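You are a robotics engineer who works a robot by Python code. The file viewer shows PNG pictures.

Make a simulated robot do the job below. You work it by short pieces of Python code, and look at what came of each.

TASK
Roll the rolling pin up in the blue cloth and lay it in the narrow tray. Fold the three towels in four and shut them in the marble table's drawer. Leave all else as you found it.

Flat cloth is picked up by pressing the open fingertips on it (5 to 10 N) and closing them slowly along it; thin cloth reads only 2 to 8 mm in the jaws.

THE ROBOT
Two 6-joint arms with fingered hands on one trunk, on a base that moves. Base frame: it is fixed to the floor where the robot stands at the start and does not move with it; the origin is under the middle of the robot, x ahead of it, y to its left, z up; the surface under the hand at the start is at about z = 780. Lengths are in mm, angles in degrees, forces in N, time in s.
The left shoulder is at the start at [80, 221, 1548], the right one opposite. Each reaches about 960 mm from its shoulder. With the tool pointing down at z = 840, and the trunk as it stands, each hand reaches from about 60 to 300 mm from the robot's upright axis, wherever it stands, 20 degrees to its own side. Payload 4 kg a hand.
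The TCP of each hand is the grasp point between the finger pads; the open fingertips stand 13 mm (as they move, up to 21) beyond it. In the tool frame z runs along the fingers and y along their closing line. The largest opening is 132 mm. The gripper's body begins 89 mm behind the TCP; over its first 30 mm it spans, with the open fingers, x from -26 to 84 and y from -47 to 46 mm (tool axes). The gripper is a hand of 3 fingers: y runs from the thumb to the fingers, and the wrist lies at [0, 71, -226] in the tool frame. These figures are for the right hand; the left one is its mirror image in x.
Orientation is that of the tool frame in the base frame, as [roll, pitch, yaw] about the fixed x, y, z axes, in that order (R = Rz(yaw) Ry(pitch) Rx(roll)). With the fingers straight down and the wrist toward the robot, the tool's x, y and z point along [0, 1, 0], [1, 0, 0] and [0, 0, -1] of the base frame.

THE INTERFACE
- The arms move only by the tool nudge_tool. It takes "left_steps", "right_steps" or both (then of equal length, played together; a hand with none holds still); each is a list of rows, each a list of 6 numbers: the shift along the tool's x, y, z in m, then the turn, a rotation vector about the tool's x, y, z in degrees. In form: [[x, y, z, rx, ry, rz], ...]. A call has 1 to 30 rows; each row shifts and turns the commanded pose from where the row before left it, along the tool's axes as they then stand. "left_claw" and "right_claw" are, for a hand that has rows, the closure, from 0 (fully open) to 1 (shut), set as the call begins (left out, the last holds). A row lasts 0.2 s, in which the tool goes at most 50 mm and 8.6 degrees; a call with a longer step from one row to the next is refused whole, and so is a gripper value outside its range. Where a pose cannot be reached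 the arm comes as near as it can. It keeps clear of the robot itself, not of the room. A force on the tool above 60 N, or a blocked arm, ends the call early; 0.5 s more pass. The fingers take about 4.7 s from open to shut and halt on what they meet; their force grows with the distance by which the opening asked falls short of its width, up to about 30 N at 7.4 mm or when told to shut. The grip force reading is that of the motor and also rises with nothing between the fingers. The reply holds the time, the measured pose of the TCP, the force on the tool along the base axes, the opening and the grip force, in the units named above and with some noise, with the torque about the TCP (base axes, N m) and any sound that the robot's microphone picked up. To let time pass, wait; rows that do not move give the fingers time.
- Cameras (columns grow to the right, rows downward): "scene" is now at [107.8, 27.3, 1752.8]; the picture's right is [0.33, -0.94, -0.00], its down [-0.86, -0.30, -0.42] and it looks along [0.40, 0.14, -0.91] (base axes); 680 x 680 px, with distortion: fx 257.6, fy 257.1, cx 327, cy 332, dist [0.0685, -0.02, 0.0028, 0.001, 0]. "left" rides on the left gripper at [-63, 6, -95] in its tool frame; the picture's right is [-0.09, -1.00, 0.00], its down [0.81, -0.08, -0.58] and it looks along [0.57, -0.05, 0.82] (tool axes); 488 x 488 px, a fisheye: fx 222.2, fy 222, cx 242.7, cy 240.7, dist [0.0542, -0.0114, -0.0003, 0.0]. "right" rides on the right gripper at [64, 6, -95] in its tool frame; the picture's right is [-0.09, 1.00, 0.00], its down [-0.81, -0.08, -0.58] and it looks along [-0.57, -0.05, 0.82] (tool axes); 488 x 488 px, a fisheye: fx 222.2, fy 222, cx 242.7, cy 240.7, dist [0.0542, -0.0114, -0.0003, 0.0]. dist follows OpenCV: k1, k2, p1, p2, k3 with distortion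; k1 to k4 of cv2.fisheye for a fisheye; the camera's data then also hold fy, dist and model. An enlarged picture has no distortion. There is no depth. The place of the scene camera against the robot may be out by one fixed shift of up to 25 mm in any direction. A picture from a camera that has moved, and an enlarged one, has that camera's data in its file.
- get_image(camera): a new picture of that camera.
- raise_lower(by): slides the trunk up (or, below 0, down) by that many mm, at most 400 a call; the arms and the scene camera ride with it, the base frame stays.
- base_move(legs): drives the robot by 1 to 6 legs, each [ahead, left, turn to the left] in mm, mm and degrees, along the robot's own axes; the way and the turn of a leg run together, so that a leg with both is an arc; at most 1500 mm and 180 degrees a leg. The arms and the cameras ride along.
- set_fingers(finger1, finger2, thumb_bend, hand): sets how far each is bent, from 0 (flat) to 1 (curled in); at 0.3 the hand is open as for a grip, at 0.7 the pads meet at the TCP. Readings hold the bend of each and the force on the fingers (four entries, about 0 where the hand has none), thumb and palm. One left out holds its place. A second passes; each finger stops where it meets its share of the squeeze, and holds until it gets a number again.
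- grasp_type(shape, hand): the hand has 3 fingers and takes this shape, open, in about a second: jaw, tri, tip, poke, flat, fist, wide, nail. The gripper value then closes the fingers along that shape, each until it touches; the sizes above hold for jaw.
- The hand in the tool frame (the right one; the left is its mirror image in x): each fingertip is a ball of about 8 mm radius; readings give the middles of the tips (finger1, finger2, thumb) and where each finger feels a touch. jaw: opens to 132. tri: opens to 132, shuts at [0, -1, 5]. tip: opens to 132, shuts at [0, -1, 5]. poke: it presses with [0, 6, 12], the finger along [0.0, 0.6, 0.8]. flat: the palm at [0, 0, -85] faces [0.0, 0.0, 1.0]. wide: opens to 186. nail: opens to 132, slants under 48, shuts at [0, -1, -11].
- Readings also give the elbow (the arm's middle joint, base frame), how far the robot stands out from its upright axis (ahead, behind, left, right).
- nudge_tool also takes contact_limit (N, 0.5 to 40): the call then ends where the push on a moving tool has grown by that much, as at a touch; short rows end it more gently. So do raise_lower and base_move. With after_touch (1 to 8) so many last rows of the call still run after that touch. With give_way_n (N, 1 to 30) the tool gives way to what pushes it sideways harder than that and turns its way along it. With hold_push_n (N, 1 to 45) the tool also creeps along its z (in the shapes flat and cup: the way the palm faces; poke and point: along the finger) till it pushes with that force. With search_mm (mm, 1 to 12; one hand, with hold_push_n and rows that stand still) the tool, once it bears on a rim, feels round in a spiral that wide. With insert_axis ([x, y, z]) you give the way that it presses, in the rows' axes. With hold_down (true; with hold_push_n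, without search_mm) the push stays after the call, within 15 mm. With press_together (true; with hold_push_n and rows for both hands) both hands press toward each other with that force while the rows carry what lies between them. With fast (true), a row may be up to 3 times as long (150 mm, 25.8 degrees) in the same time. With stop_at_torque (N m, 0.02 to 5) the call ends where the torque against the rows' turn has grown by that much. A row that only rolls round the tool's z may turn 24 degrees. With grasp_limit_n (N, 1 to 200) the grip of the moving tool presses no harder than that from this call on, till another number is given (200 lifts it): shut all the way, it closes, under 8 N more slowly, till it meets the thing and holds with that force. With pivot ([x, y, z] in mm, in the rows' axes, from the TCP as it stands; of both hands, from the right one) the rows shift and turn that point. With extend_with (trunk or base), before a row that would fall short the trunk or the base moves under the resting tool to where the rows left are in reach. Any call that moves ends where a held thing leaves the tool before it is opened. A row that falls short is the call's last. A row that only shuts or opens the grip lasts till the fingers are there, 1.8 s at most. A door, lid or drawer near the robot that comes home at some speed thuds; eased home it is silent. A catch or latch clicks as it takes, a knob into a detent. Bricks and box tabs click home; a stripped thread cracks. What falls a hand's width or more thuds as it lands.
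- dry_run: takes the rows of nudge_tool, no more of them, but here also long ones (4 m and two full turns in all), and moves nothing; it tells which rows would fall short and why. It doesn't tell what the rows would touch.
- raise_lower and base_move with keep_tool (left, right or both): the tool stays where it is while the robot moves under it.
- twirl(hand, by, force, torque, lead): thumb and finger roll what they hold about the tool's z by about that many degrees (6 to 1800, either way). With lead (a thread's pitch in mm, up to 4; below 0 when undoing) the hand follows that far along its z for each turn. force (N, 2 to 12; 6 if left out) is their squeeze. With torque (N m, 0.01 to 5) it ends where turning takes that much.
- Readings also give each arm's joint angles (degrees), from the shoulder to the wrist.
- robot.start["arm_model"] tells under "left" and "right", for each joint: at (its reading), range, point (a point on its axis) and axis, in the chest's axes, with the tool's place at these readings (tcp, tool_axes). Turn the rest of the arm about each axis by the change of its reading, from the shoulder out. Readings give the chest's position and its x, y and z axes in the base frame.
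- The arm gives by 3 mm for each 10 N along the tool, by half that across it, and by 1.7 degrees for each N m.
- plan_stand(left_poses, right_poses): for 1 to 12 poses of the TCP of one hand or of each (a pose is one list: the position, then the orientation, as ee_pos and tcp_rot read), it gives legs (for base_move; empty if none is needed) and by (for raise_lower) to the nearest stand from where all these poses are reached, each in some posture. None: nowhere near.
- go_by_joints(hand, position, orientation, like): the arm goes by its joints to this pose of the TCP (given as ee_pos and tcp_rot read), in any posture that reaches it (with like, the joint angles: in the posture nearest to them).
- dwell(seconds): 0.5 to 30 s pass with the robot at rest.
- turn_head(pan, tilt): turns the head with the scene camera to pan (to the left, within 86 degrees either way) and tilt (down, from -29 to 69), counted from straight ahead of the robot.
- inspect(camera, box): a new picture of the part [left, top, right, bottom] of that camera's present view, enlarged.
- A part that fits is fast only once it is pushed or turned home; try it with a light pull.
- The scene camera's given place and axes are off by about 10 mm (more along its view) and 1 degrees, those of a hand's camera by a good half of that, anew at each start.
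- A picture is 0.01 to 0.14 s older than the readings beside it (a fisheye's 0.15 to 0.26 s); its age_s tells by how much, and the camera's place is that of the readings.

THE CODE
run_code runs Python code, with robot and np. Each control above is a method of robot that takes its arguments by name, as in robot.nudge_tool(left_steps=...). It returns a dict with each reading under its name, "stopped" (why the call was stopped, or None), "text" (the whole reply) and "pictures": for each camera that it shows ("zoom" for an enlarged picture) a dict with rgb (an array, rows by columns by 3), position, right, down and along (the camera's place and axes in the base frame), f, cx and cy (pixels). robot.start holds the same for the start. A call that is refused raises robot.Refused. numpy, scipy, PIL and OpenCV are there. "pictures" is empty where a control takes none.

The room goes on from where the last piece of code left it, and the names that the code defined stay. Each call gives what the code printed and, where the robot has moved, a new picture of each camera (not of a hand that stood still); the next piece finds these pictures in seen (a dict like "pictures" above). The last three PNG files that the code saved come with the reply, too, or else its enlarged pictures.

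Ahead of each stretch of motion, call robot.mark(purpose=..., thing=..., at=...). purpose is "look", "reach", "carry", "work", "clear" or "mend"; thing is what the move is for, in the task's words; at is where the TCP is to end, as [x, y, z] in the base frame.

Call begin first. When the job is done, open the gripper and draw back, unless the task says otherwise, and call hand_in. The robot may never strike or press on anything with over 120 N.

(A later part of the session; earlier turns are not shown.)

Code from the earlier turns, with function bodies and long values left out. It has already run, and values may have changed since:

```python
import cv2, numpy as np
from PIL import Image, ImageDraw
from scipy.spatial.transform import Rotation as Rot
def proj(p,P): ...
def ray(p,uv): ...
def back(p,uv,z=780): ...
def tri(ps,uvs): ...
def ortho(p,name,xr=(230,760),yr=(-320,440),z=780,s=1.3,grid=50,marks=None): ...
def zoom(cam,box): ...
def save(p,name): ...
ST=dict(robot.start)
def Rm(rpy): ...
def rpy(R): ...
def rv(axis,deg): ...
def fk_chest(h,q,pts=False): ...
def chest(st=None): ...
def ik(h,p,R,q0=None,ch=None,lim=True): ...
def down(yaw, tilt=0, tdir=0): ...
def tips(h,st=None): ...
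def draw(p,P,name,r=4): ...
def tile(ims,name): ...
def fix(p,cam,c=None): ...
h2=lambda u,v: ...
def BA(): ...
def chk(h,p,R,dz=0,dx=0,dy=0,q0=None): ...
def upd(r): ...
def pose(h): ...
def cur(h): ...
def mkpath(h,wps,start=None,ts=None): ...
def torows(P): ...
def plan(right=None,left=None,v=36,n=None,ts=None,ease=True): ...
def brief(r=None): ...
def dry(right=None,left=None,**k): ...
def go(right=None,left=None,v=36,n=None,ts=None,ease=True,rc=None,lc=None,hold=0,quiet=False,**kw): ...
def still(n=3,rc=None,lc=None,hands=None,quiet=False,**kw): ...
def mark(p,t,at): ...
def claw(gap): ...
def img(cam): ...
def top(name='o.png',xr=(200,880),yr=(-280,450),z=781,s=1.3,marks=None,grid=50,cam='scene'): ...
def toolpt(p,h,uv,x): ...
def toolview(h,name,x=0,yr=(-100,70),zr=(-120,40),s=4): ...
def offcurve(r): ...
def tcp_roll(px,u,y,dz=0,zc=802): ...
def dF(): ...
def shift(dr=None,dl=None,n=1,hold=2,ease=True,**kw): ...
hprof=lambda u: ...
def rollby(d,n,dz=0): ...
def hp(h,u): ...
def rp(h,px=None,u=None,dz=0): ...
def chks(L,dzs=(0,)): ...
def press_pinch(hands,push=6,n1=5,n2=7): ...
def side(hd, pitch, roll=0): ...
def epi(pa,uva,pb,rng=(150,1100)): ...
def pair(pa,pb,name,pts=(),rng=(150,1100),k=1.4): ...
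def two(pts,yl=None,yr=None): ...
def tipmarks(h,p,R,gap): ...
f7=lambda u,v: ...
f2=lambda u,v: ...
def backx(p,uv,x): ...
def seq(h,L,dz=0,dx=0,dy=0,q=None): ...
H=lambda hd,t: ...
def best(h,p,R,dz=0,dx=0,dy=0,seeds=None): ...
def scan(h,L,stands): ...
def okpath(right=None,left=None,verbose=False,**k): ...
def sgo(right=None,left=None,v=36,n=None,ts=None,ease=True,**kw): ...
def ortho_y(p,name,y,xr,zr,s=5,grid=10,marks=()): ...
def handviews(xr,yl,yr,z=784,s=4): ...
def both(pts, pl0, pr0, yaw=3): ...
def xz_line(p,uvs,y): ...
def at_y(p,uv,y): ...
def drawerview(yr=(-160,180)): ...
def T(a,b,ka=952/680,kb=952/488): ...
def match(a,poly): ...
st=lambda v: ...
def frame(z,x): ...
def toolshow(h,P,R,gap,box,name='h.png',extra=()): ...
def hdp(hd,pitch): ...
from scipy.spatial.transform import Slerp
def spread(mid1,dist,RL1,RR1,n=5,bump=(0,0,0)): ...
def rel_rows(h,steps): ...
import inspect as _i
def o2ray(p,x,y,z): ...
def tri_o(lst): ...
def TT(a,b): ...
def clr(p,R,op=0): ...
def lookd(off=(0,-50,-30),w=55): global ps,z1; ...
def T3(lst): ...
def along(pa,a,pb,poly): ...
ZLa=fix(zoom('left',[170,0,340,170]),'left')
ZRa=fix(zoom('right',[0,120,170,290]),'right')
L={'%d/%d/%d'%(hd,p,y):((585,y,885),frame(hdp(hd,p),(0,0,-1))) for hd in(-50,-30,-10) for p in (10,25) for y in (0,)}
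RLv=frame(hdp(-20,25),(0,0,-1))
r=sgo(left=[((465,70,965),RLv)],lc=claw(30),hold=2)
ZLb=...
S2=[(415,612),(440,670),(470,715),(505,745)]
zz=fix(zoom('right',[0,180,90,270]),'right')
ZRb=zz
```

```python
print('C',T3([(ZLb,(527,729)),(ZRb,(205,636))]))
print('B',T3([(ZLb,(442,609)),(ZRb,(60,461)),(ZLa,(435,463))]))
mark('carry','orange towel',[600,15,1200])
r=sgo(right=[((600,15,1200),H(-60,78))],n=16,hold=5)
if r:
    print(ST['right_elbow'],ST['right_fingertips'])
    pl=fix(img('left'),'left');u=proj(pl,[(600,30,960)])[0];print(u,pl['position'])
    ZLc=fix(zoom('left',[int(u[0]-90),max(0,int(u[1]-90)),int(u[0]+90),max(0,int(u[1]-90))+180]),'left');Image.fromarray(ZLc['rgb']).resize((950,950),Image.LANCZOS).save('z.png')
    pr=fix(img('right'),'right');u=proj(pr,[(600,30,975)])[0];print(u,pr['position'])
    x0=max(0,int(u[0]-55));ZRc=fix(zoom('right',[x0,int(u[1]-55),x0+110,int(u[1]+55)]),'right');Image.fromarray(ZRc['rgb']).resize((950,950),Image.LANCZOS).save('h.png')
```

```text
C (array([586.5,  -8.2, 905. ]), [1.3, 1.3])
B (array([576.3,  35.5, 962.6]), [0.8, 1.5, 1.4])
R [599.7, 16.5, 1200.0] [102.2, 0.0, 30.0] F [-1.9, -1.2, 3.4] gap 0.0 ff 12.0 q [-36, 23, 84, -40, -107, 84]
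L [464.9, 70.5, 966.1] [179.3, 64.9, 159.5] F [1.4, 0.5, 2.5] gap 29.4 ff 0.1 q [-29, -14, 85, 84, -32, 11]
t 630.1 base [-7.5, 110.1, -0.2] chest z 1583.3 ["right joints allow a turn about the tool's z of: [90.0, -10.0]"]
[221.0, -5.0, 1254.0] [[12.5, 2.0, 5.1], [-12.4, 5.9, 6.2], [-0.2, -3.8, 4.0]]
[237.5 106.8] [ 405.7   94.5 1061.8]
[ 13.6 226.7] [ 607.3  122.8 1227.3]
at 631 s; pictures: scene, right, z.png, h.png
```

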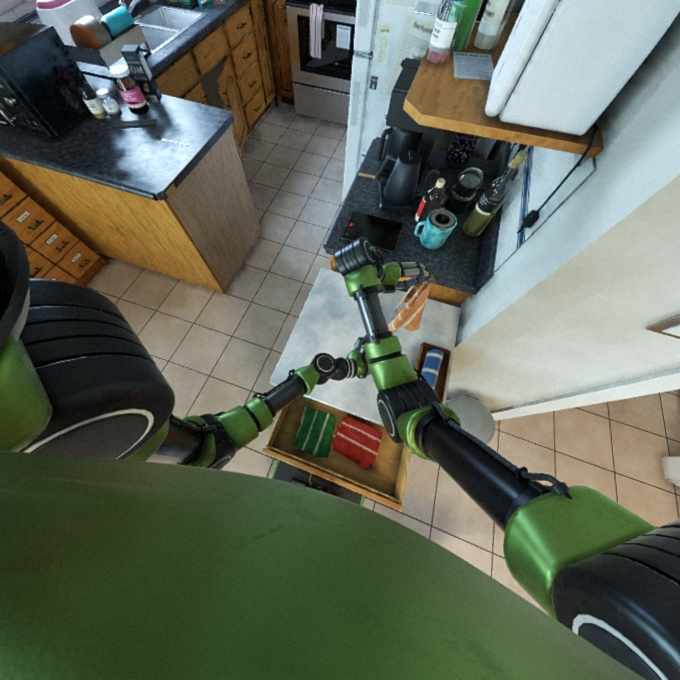

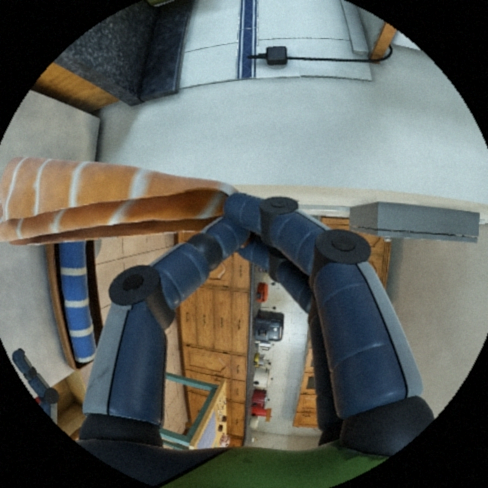

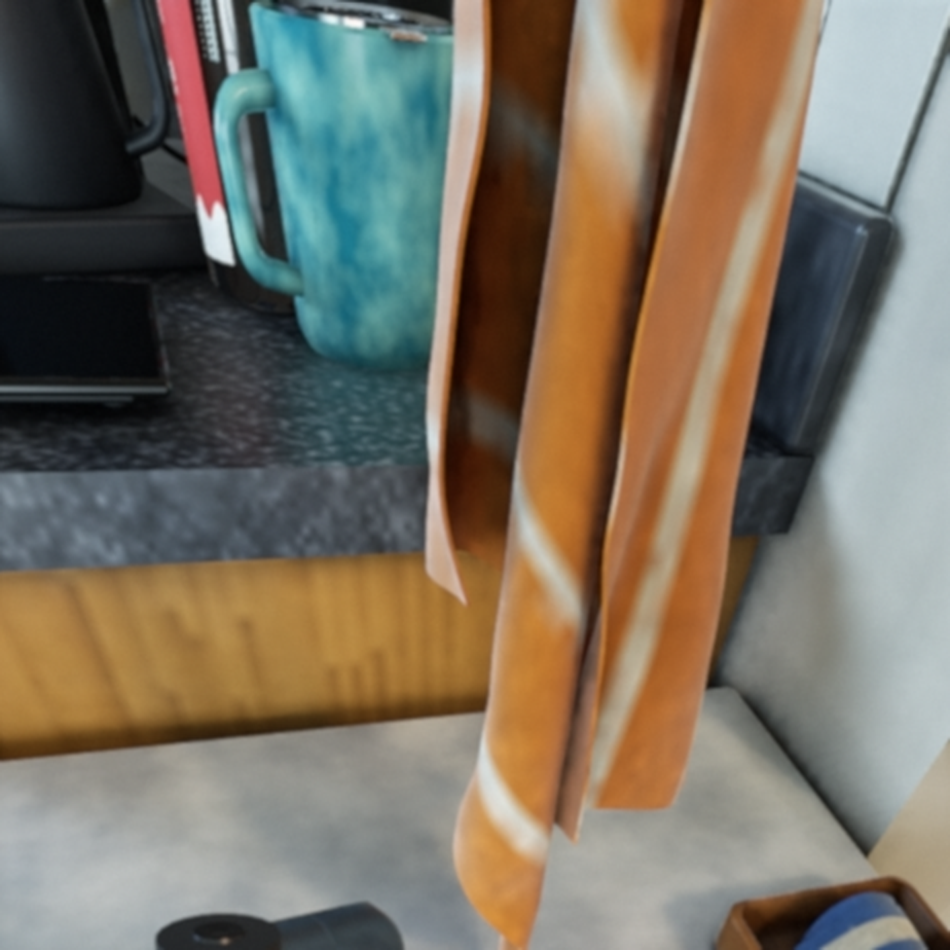

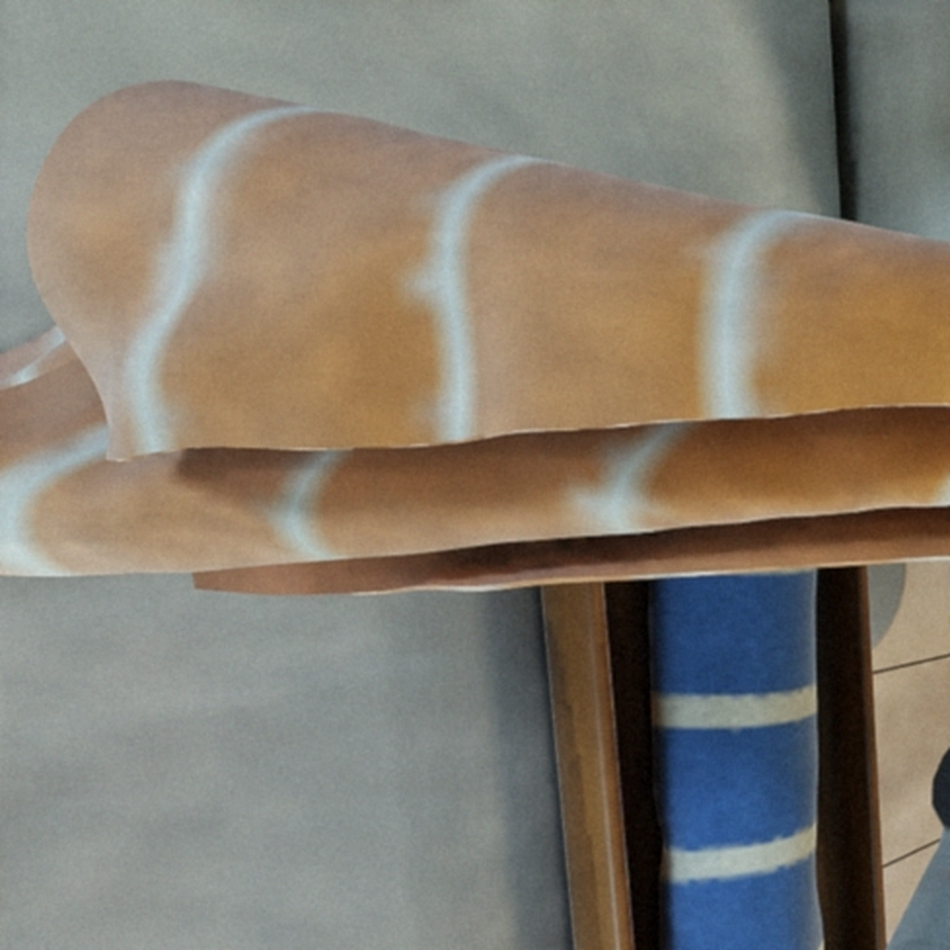

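```python
B=T3([(ZLc,(466,604)),(ZRc,(110,461))]);print('B',B)
print('s5',T3([(ZLc,(444,445)),(ZRc,(150,451))]))
print('s4',T3([(ZLc,(488,70)),(ZRc,(455,440))]))
print('C',T3([(ZLc,(577,843)),(ZRc,(195,588))]))
print('nose B',T3([(ZLc,(560,585)),(ZRc,(300,535))]), T3([(ZLc,(517,490)),(ZRc,(325,458))]))
print('nose A',T3([(ZLc,(510,820)),(ZRc,(5,520))]))
LEr=[(110,461),(105,410),(80,360),(50,315),(30,260),(30,190),(60,125),(110,88),(170,80)]
for a in [(450,592),(435,580),(427,570)]: print('long',a,along(ZLc,a,ZRc,LEr))
```

```text
B (array([605. ,  37.2, 964.8]), [1.8, 1.8])
s5 (array([606.8,  43.6, 997.4]), [2.3, 2.3])
s4 (array([ 609.5,   34.7, 1046.1]), [2.0, 2.0])
C (array([575.8,   6.2, 901.3]), [4.4, 4.4])
nose B (array([591.1,  18.9, 973.7]), [4.6, 4.6]) (array([606.4,  24.3, 988.9]), [1.6, 1.6])
nose A (array([592. ,  26. , 901.2]), [4.8, 4.8])
long (450, 592) (0.2, array([605.3,  40.1, 968.3]), array([110., 461.]))
long (435, 580) (0.0, array([621.4,  40.1, 964.1]), array([ 82., 364.]))
long (427, 570) (0.0, array([625.4,  41.4, 964.9]), array([ 65., 338.]))
at 631 s; pictures: none, as the robot has not moved
```

```python
mark('reach','orange towel second corner',[617,43,990])
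RLp=frame(hdp(-22,12),(0,0,-1))
print(okpath(left=[((540,66,985),RLp),((584,58,991),RLp),((622,52,990),RLp)],verbose=True))
r=sgo(left=[((540,66,985),RLp),((582,58,991),RLp)],lc=claw(24),v=22,hold=2)
if r:
    print(tips('left'))
    ZLd,I=toolshow('left',(622,53,990),RLp,24,[160,110,340,290],name='z.png',extra=[(605,37,965),(607,43.6,997)])
    pr=fix(img('right'),'right')
    ZRd=fix(zoom('right',[0,170,110,280]),'right');Image.fromarray(ZRd['rgb']).resize((950,950),Image.LANCZOS).save('h.png')
```

```text
7 rows: every row is in reach
left fingertips at the last pose, as now bent (base frame): [[638.0, 69.0, 1001.0], [634.0, 71.0, 978.0], [617.0, 27.0, 990.0]]
True
R [599.7, 16.3, 1199.9] [102.2, 0.0, 30.0] F [-1.8, -1.5, 3.7] gap 0.0 ff 12.3 q [-36, 23, 84, -40, -107, 84]
L [581.5, 57.1, 991.5] [-179.0, 78.1, 158.7] F [1.7, 0.2, 2.6] gap 24.5 ff 0.1 q [-20, 2, 64, 102, -43, -17]
t 633.3 base [-7.5, 110.1, -0.2] chest z 1583.3 ["left joints allow a turn about the tool's z of: [260.0, -60.0]"]
[[ 595.7   72.3 1002. ]
 [ 591.6   74.5  978.5]
 [ 577.1   36.5  990.8]]
at 634 s; pictures: scene, left, z.png, h.png
```

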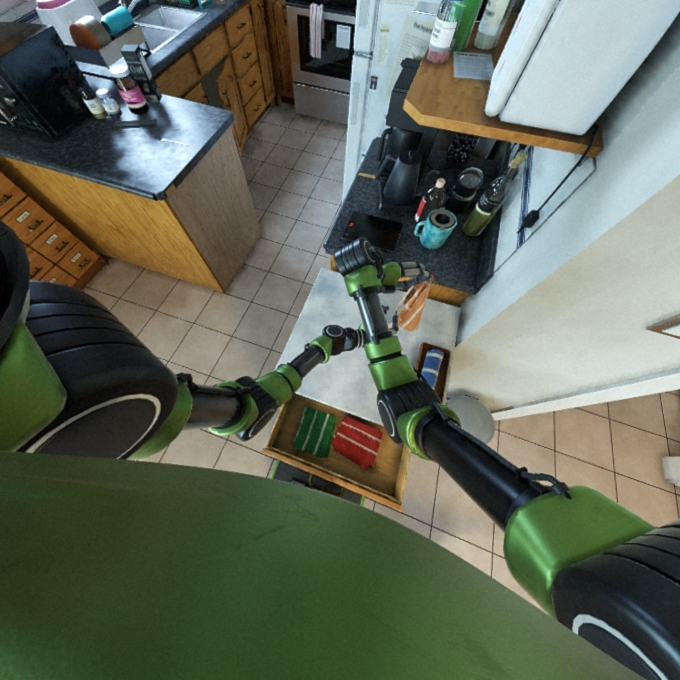

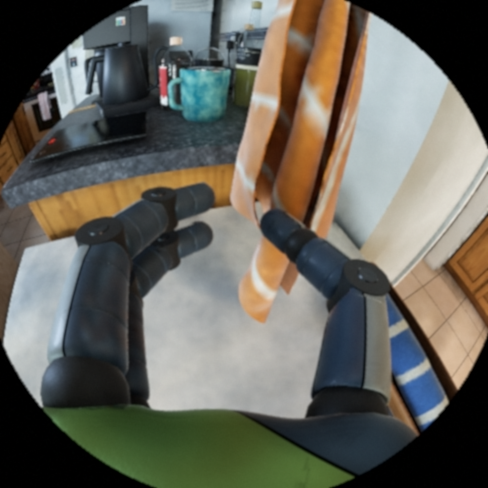

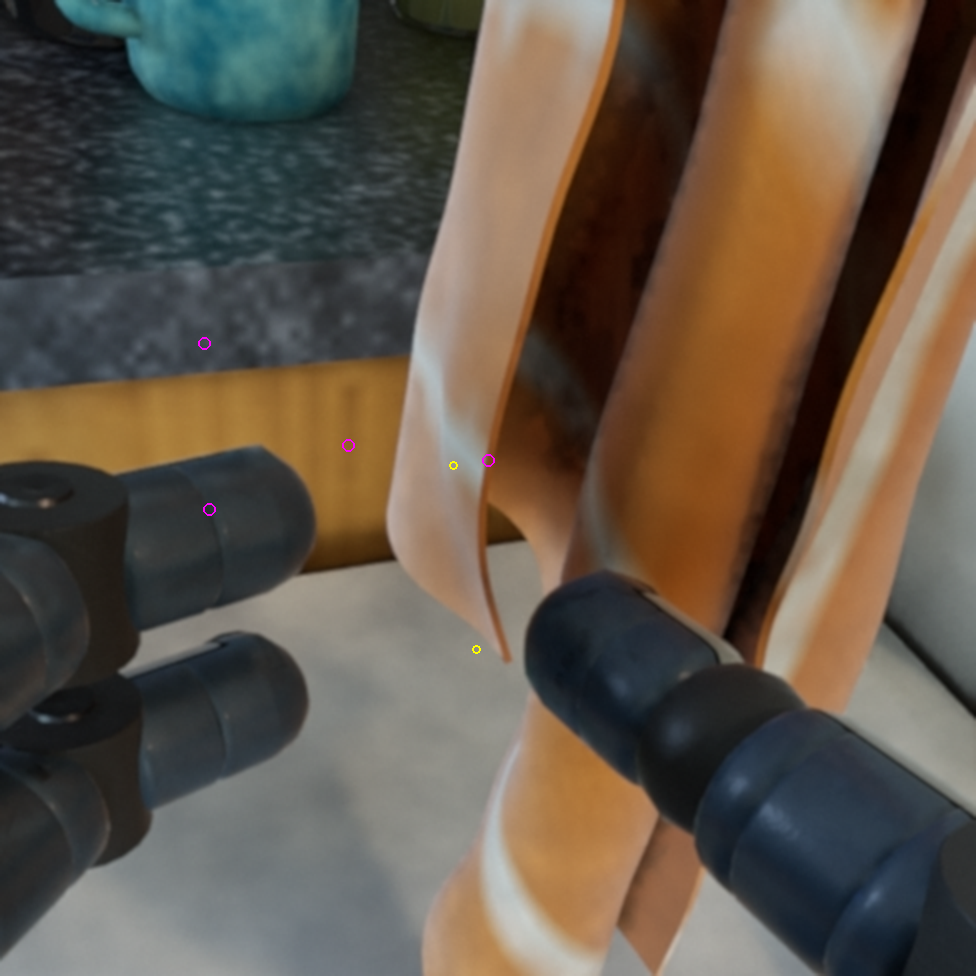

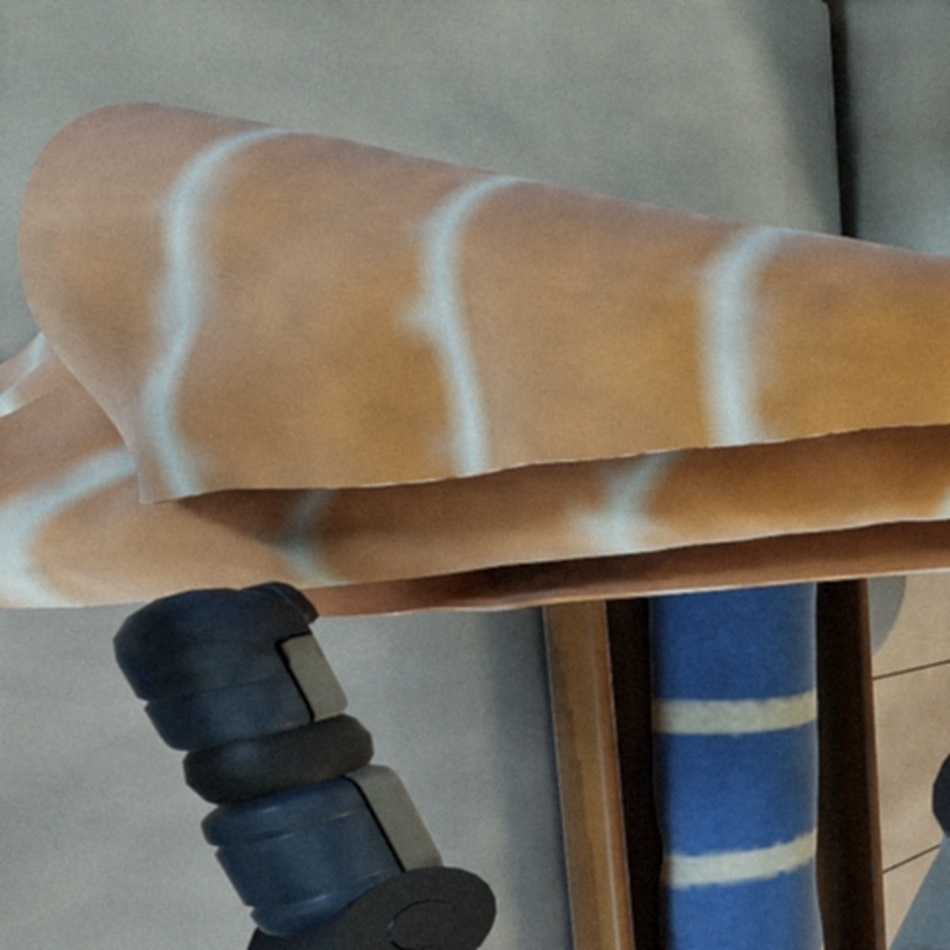

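```python
k=950/976
for nm,a,b,c in [('B',(508,660),(466,604),(140,503)),('s5',(492,468),(444,445),(185,496)),('nose-left',(590,480),(517,490),(320,492))]:
    a=(a[0]*k,a[1]*k)
    print(nm,T3([(ZLd,a),(ZLc,b)]),T3([(ZLd,a),(ZRd,c)]))
th=tips('left')[2]
print(proj(ZRd,[th])*950/ZRd['rgb'].shape[1],proj(ZLd,[th])*976/ZLd['rgb'].shape[1])
```

```text
B (array([597. ,  37. , 969.6]), [1.0, 1.0]) (array([599. ,  36.3, 967.8]), [1.4, 1.4])
s5 (array([ 599.7,   42.5, 1000.7]), [0.8, 0.8]) (array([ 600.9,   42.8, 1000. ]), [1.5, 1.5])
nose-left (array([611.2,  20.4, 988.1]), [0.7, 0.7]) (array([601.4,  28.1, 995.8]), [1.5, 1.5])
[[253.3 637.7]] [[596.9 647.1]]
at 634 s; pictures: none, as the robot has not moved
```

```python
p0=pose('left')[0]
r=sgo(left=[(p0+[12,-4.5,1],RLp),(p0+[36,-5,2.5],RLp)],v=8,hold=2)
print(tips('left'))
ZLe,I=toolshow('left',pose('left')[0],RLp,24,[160,130,340,310],name='z.png')
ZRd=fix(zoom('right',[0,170,110,280]),'right');Image.fromarray(ZRd['rgb']).resize((950,950),Image.LANCZOS).save('h.png')
```

```text
R [599.7, 16.3, 1199.9] [102.2, 0.0, 30.1] F [-1.6, -1.7, 3.5] gap 0.0 ff 11.2 q [-36, 23, 84, -40, -107, 84]
L [617.8, 52.6, 993.5] [-179.1, 78.0, 159.2] F [1.0, -0.3, 1.9] gap 24.5 ff 0.1 q [-19, 8, 58, 103, -44, -18]
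t 635.6 base [-7.5, 110.1, -0.2] chest z 1583.3 ["left joints allow a turn about the tool's z of: [260.0, -60.0]"]
[[ 631.8   67.9 1004. ]
 [ 627.7   70.1  980.5]
 [ 613.6   32.   992.8]]
at 637 s; pictures: scene, left, z.png, h.png
```

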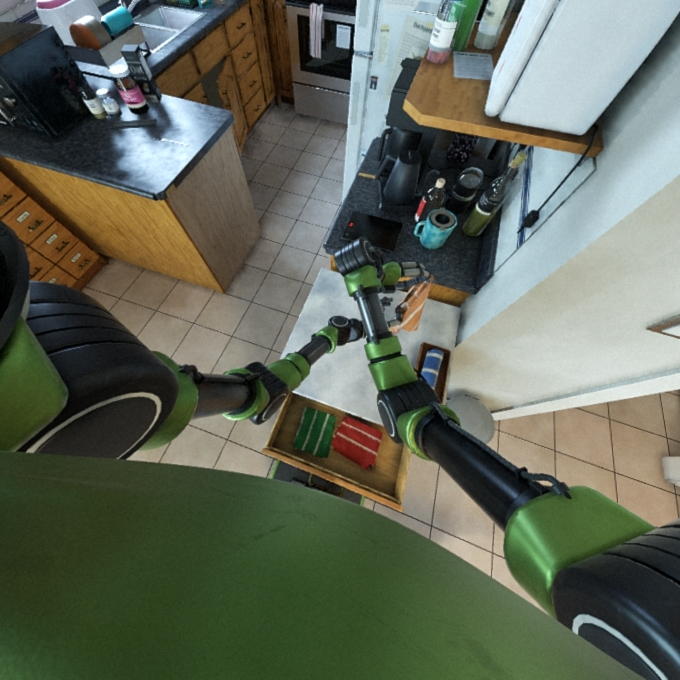

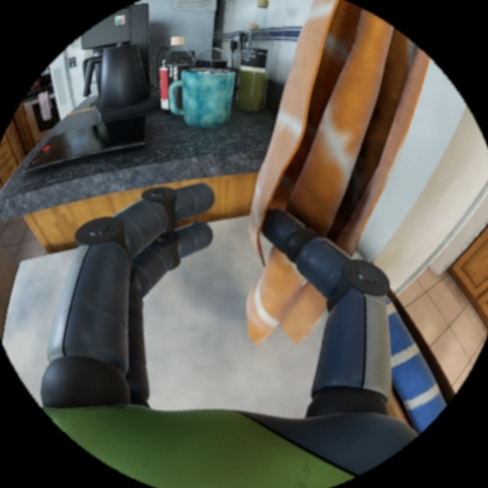

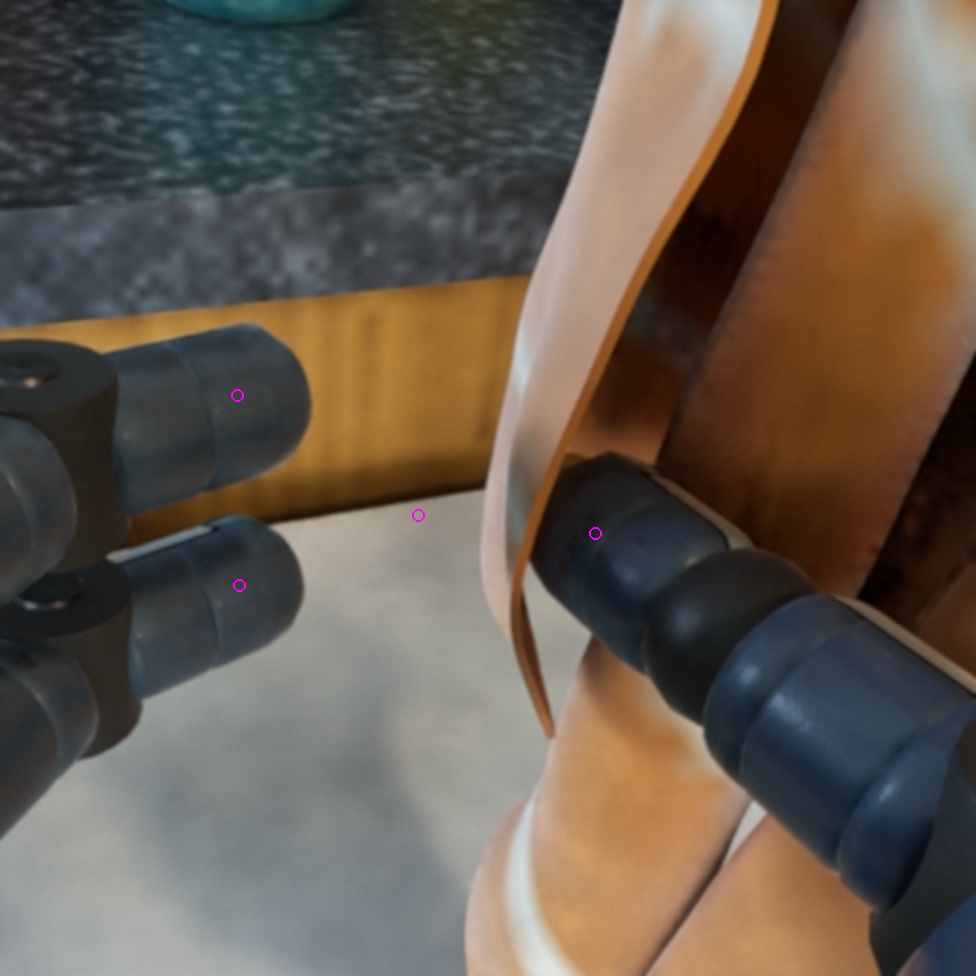

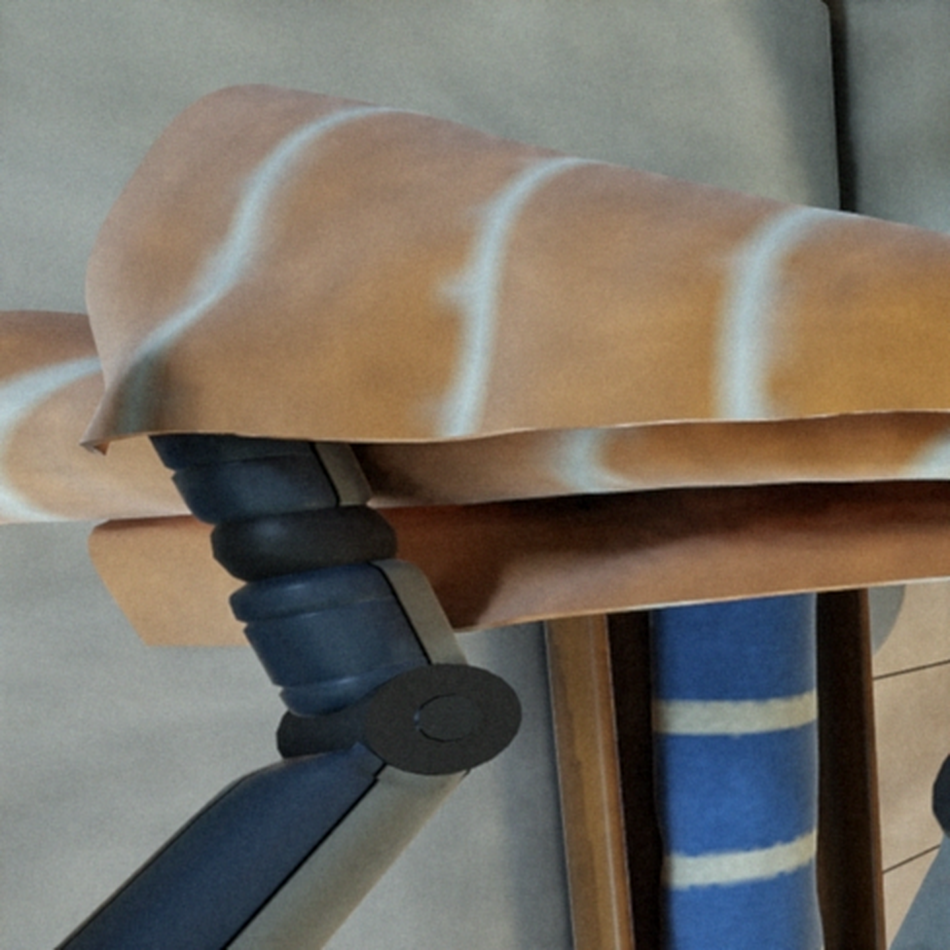

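```python
p0=pose('left')[0]
r=sgo(left=[(p0+[8,-2,0],RLp)],n=2,ease=False,quiet=True)
rows=rel_rows('left',[[0,0,0]]+[[-.3,-1.8,0]]*5+[[0,0,0]]*3)
r=upd(robot.nudge_tool(left_steps=rows,left_claw=1.0,grasp_limit_n=12));brief(r);print(tips('left'),ST['left_fingertips'])
ZLe,I=toolshow('left',pose('left')[0],RLp,0,[160,130,340,310],name='z.png')
ZRd=fix(zoom('right',[0,170,110,280]),'right');Image.fromarray(ZRd['rgb']).resize((950,950),Image.LANCZOS).save('h.png')
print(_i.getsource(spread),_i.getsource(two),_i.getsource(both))
```

```text
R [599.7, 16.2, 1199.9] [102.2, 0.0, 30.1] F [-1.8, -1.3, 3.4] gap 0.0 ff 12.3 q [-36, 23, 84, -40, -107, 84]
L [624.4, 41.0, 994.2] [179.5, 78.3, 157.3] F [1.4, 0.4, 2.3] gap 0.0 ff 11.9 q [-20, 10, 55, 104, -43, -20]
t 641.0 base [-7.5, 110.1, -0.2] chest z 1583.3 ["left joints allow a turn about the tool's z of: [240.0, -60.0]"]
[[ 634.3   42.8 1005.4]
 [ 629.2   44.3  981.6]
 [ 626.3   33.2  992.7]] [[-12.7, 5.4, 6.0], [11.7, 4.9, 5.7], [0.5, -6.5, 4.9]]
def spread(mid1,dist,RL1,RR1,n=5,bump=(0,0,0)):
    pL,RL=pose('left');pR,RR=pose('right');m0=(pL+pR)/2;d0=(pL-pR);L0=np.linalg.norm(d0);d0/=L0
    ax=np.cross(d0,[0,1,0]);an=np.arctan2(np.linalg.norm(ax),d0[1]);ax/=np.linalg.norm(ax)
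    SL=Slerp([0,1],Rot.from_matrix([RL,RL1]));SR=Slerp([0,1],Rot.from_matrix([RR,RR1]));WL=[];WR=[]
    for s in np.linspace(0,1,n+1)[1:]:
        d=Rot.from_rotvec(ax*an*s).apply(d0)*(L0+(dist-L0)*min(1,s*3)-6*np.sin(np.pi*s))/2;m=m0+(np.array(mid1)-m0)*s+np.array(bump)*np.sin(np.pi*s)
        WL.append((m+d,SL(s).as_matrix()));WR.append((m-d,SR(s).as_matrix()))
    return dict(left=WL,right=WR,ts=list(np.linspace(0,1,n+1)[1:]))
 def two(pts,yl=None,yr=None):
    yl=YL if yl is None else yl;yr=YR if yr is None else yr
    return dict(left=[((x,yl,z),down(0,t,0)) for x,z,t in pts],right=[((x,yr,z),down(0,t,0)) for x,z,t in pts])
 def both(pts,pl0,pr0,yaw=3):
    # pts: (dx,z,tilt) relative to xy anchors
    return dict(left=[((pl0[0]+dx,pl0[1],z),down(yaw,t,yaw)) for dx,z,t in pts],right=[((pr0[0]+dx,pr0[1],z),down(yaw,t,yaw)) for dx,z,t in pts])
at 641 s; pictures: scene, left, z.png, h.png
```

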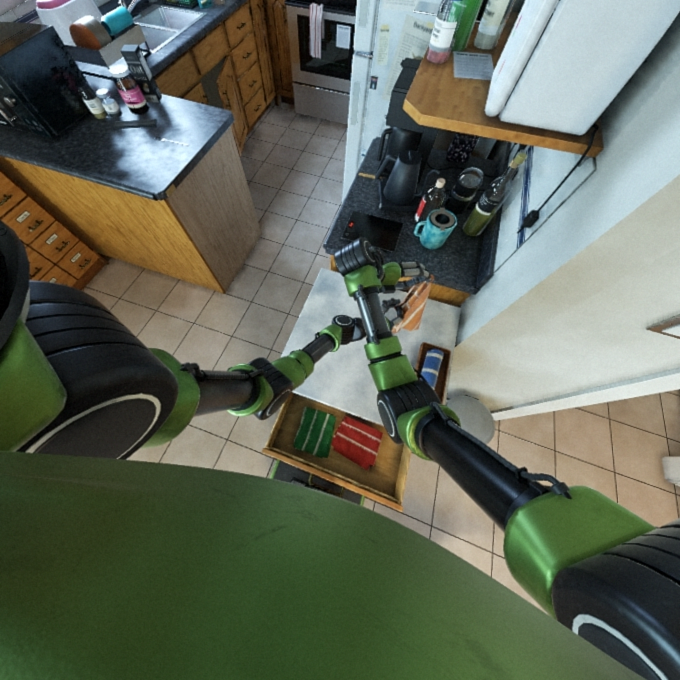

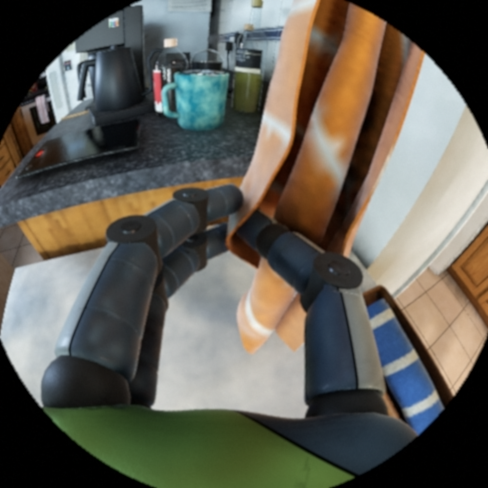

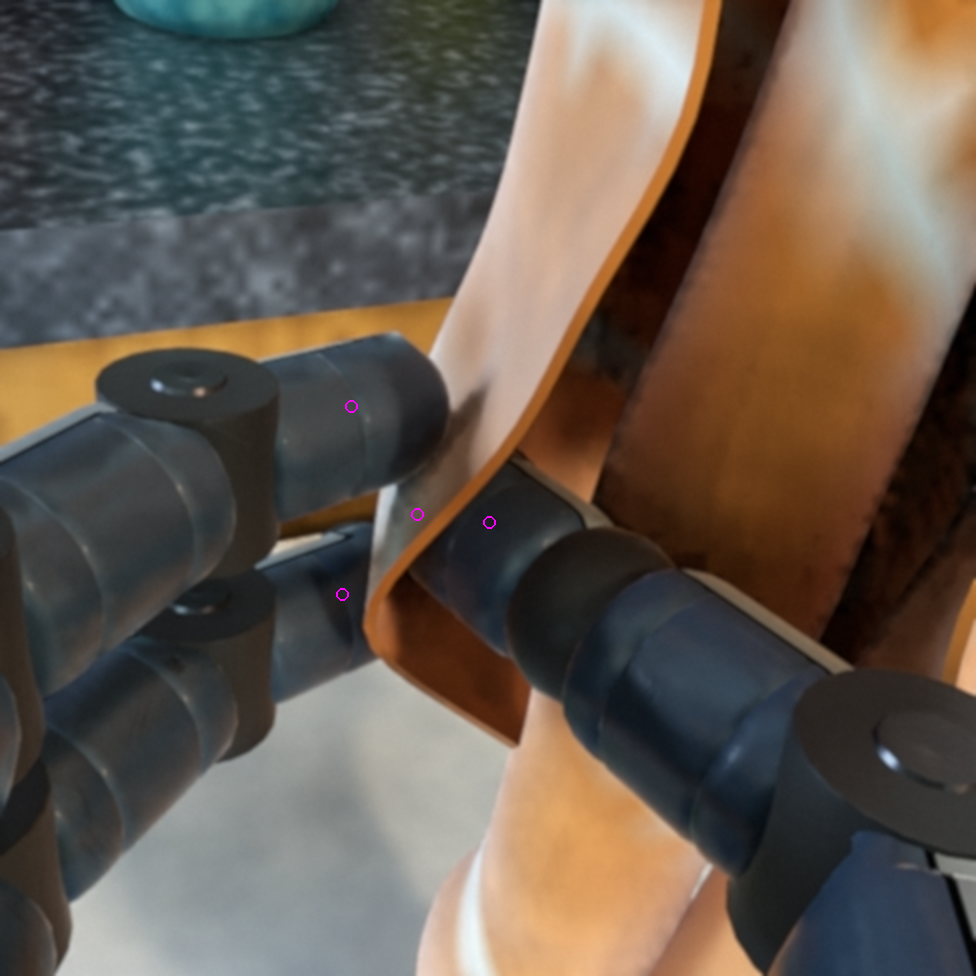

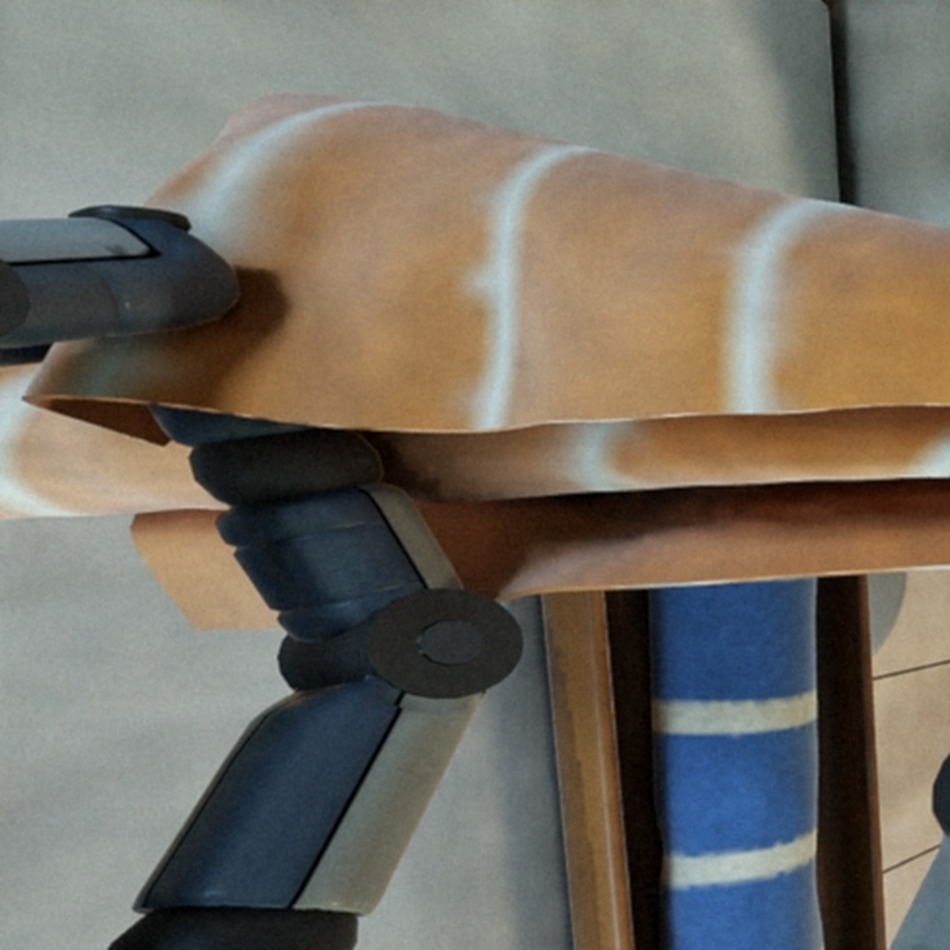

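```python
mark('work','orange towel',[430,179,1135])
S=spread((430,282,1135),206,down(0,66,0),down(0,66,0),bump=(40,0,10))
print([ (np.round(a[0]),np.round(b[0])) for a,b in zip(S['left'],S['right'])])
print(okpath(S['right'],S['left'],ts=S['ts'],v=22,verbose=True))
```

```text
[(array([ 610.,  120., 1018.]), array([ 588.,   39., 1203.])), (array([ 586.,  194., 1046.]), array([ 568.,   65., 1198.])), (array([ 547.,  264., 1075.]), array([ 534.,   97., 1184.])), (array([ 493.,  328., 1105.]), array([ 486.,  134., 1162.])), (array([ 430.,  385., 1135.]), array([ 430.,  179., 1135.]))]
24 rows: every row is in reach
left fingertips at the last pose, as now bent (base frame): [[438.0, 373.0, 1138.0], [438.0, 397.0, 1138.0], [433.0, 385.0, 1129.0]]
right fingertips at the last pose, as now bent (base frame): [[435.0, 190.0, 1133.0], [438.0, 166.0, 1137.0], [432.0, 178.0, 1129.0]]
True
at 641 s; pictures: scene
```

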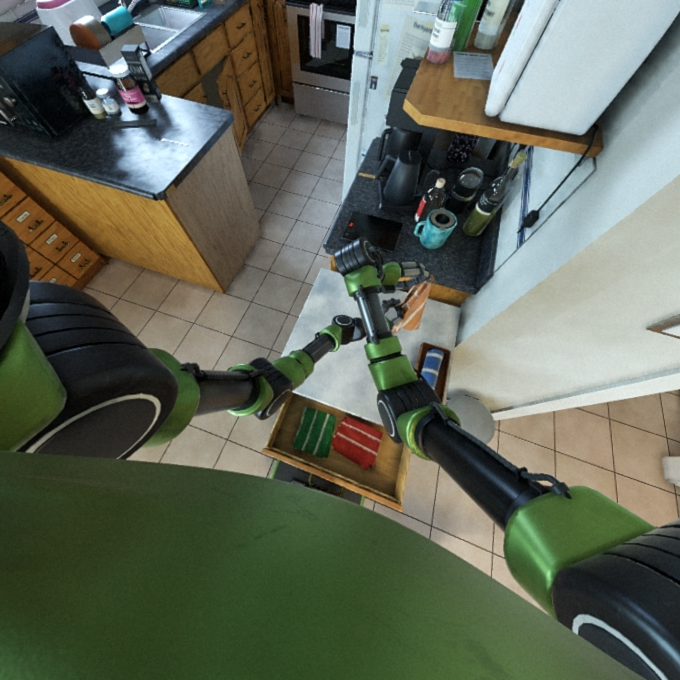

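```python
SR=Slerp([0,1],Rot.from_matrix([pose('right')[1],down(0,66,0)]))
S['right']=[(p,SR(min(1,s*1.6)).as_matrix()) for (p,_),s in zip(S['right'],S['ts'])]
for (pl_,Rl),(pr_,Rr) in zip(S['left'],S['right']):
    print(np.linalg.norm((pl_+Rl@[-66,6,-98])-(pr_+Rr@[66,6,-98])).round(),end=' ')
r=sgo(S['right'],S['left'],ts=S['ts'],v=20,hold=3)
if r:
    print(ST['right_fingertips'],ST['left_fingertips'])
    ps=fix(img('scene'),'scene');u=proj(ps,[(440,282,1020)])[0]
    z1=fix(zoom('scene',[int(u[0]-85),int(u[1]-85),int(u[0]+85),int(u[1]+85)]),'scene');Image.fromarray(z1['rgb']).resize((950,950),Image.LANCZOS).save('z.png')
```

```text
130.0 103.0 99.0 85.0 74.0 R [430.3, 179.1, 1135.1] [113.9, -0.1, 90.0] F [0.9, -2.4, 2.8] gap 0.0 ff 12.6 q [-58, -4, 115, -22, -96, 53]
L [430.3, 384.5, 1136.6] [114.1, 0.0, 90.1] F [2.1, -0.3, 2.3] gap 0.0 ff 11.7 q [17, -30, 135, 7, -81, -17]
t 646.9 base [-7.5, 110.1, -0.2] chest z 1583.3 ["left joints allow a turn about the tool's z of: [140.0, 0.0]", "right joints allow a turn about the tool's z of: [100.0, -240.0]"]
[[12.5, 2.0, 5.1], [-12.4, 5.9, 6.2], [0.6, -2.7, 3.9]] [[-12.7, 5.4, 6.0], [11.7, 4.9, 5.7], [0.5, -6.5, 4.9]]
at 648 s; pictures: scene, right, left, z.png
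```

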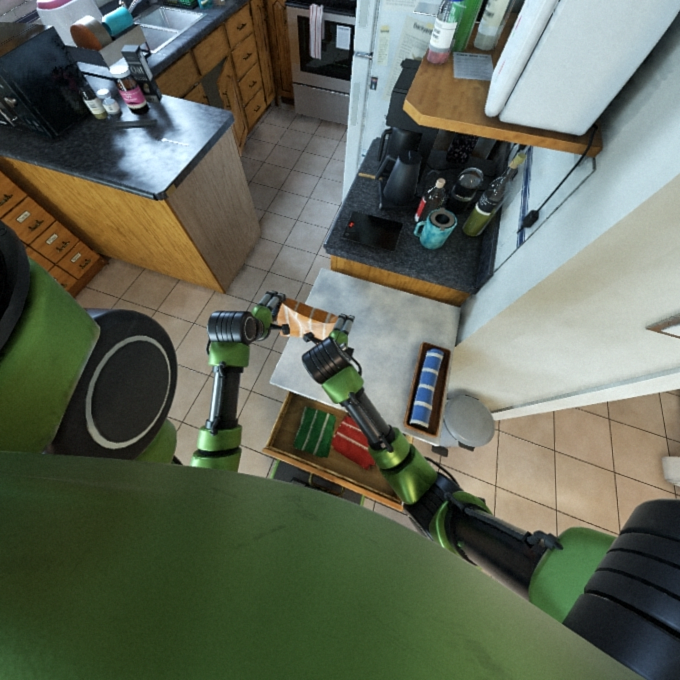

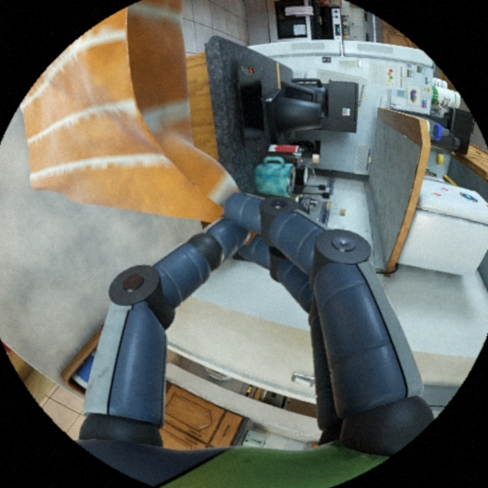

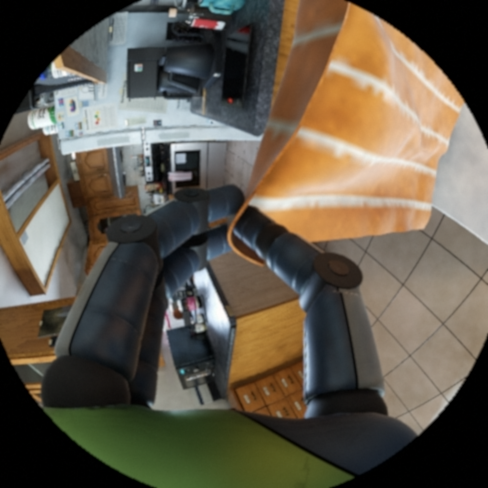

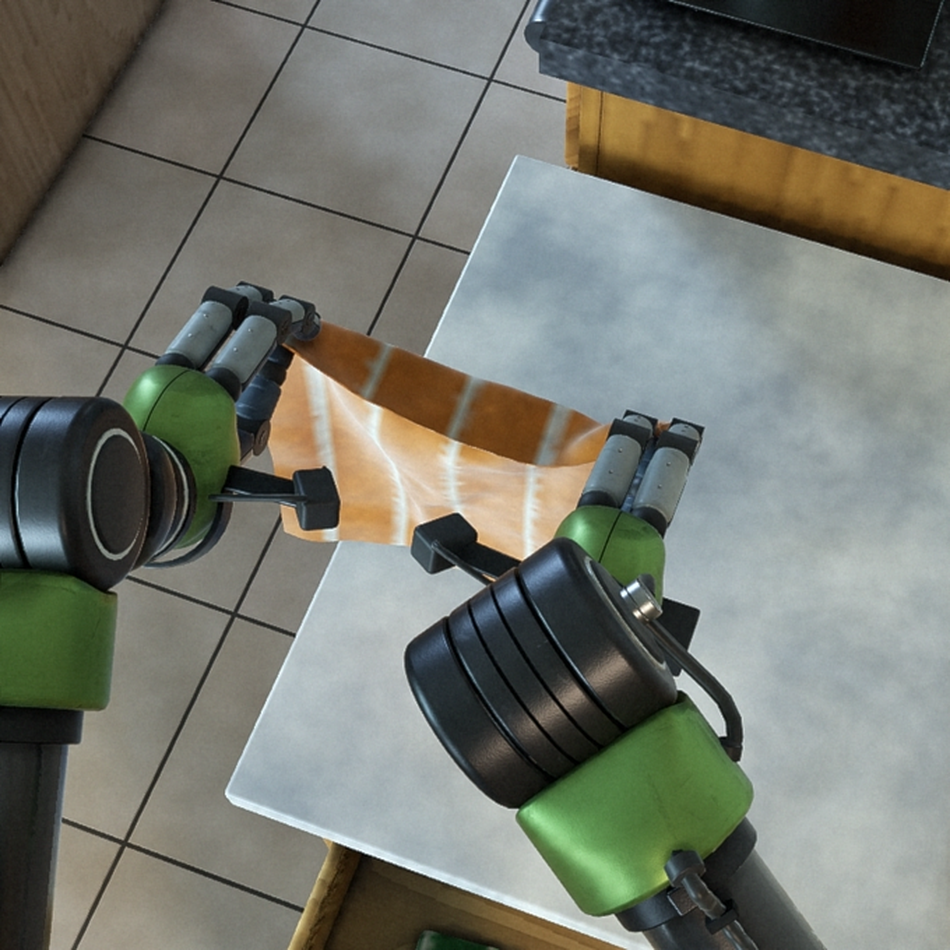

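```python
PLx=fix(img('left'),'left');PRx=fix(img('right'),'right')
def up(p,name): Image.fromarray(p['rgb']).resize((950,950),Image.LANCZOS).save(name)
up(PLx,'z.png');up(PRx,'h.png')
k=950/488
def U(a): return (a[0]*k,a[1]*k)
print('hem s4',T3([(z1,(366,397)),(PLx,U((298,130)))]))
print('hem s3',T3([(z1,(450,436)),(PLx,U((328,62)))]))
print('hem s2',T3([(z1,(543,465)),(PRx,U((137,105)))]))
print('hem s3',T3([(z1,(450,436)),(PRx,U((128,32)))]))
print('bottom left',T3([(z1,(286,531)),(PLx,U((427,228)))]))
print('bottom s4',T3([(z1,(400,544)),(PLx,U((436,174)))]))
print('bottom s2',T3([(z1,(528,556)),(PRx,U((27,140)))]))
```

```text
hem s4 (array([ 424.9,  334.5, 1112.3]), [0.5, 0.5])
hem s3 (array([ 433.1,  293.7, 1089.3]), [5.4, 5.4])
hem s2 (array([ 433.3,  241.8, 1083.7]), [4.4, 4.4])
hem s3 (array([ 430.4,  286.9, 1089.3]), [3.0, 3.0])
bottom left (array([410.5, 409.1, 908.8]), [0.3, 0.3])
bottom s4 (array([457.3, 357. , 821.1]), [2.0, 2.0])
bottom s2 (array([ 398.5,  243. , 1021.6]), [8.4, 8.4])
at 648 s; pictures: z.png, h.png
```

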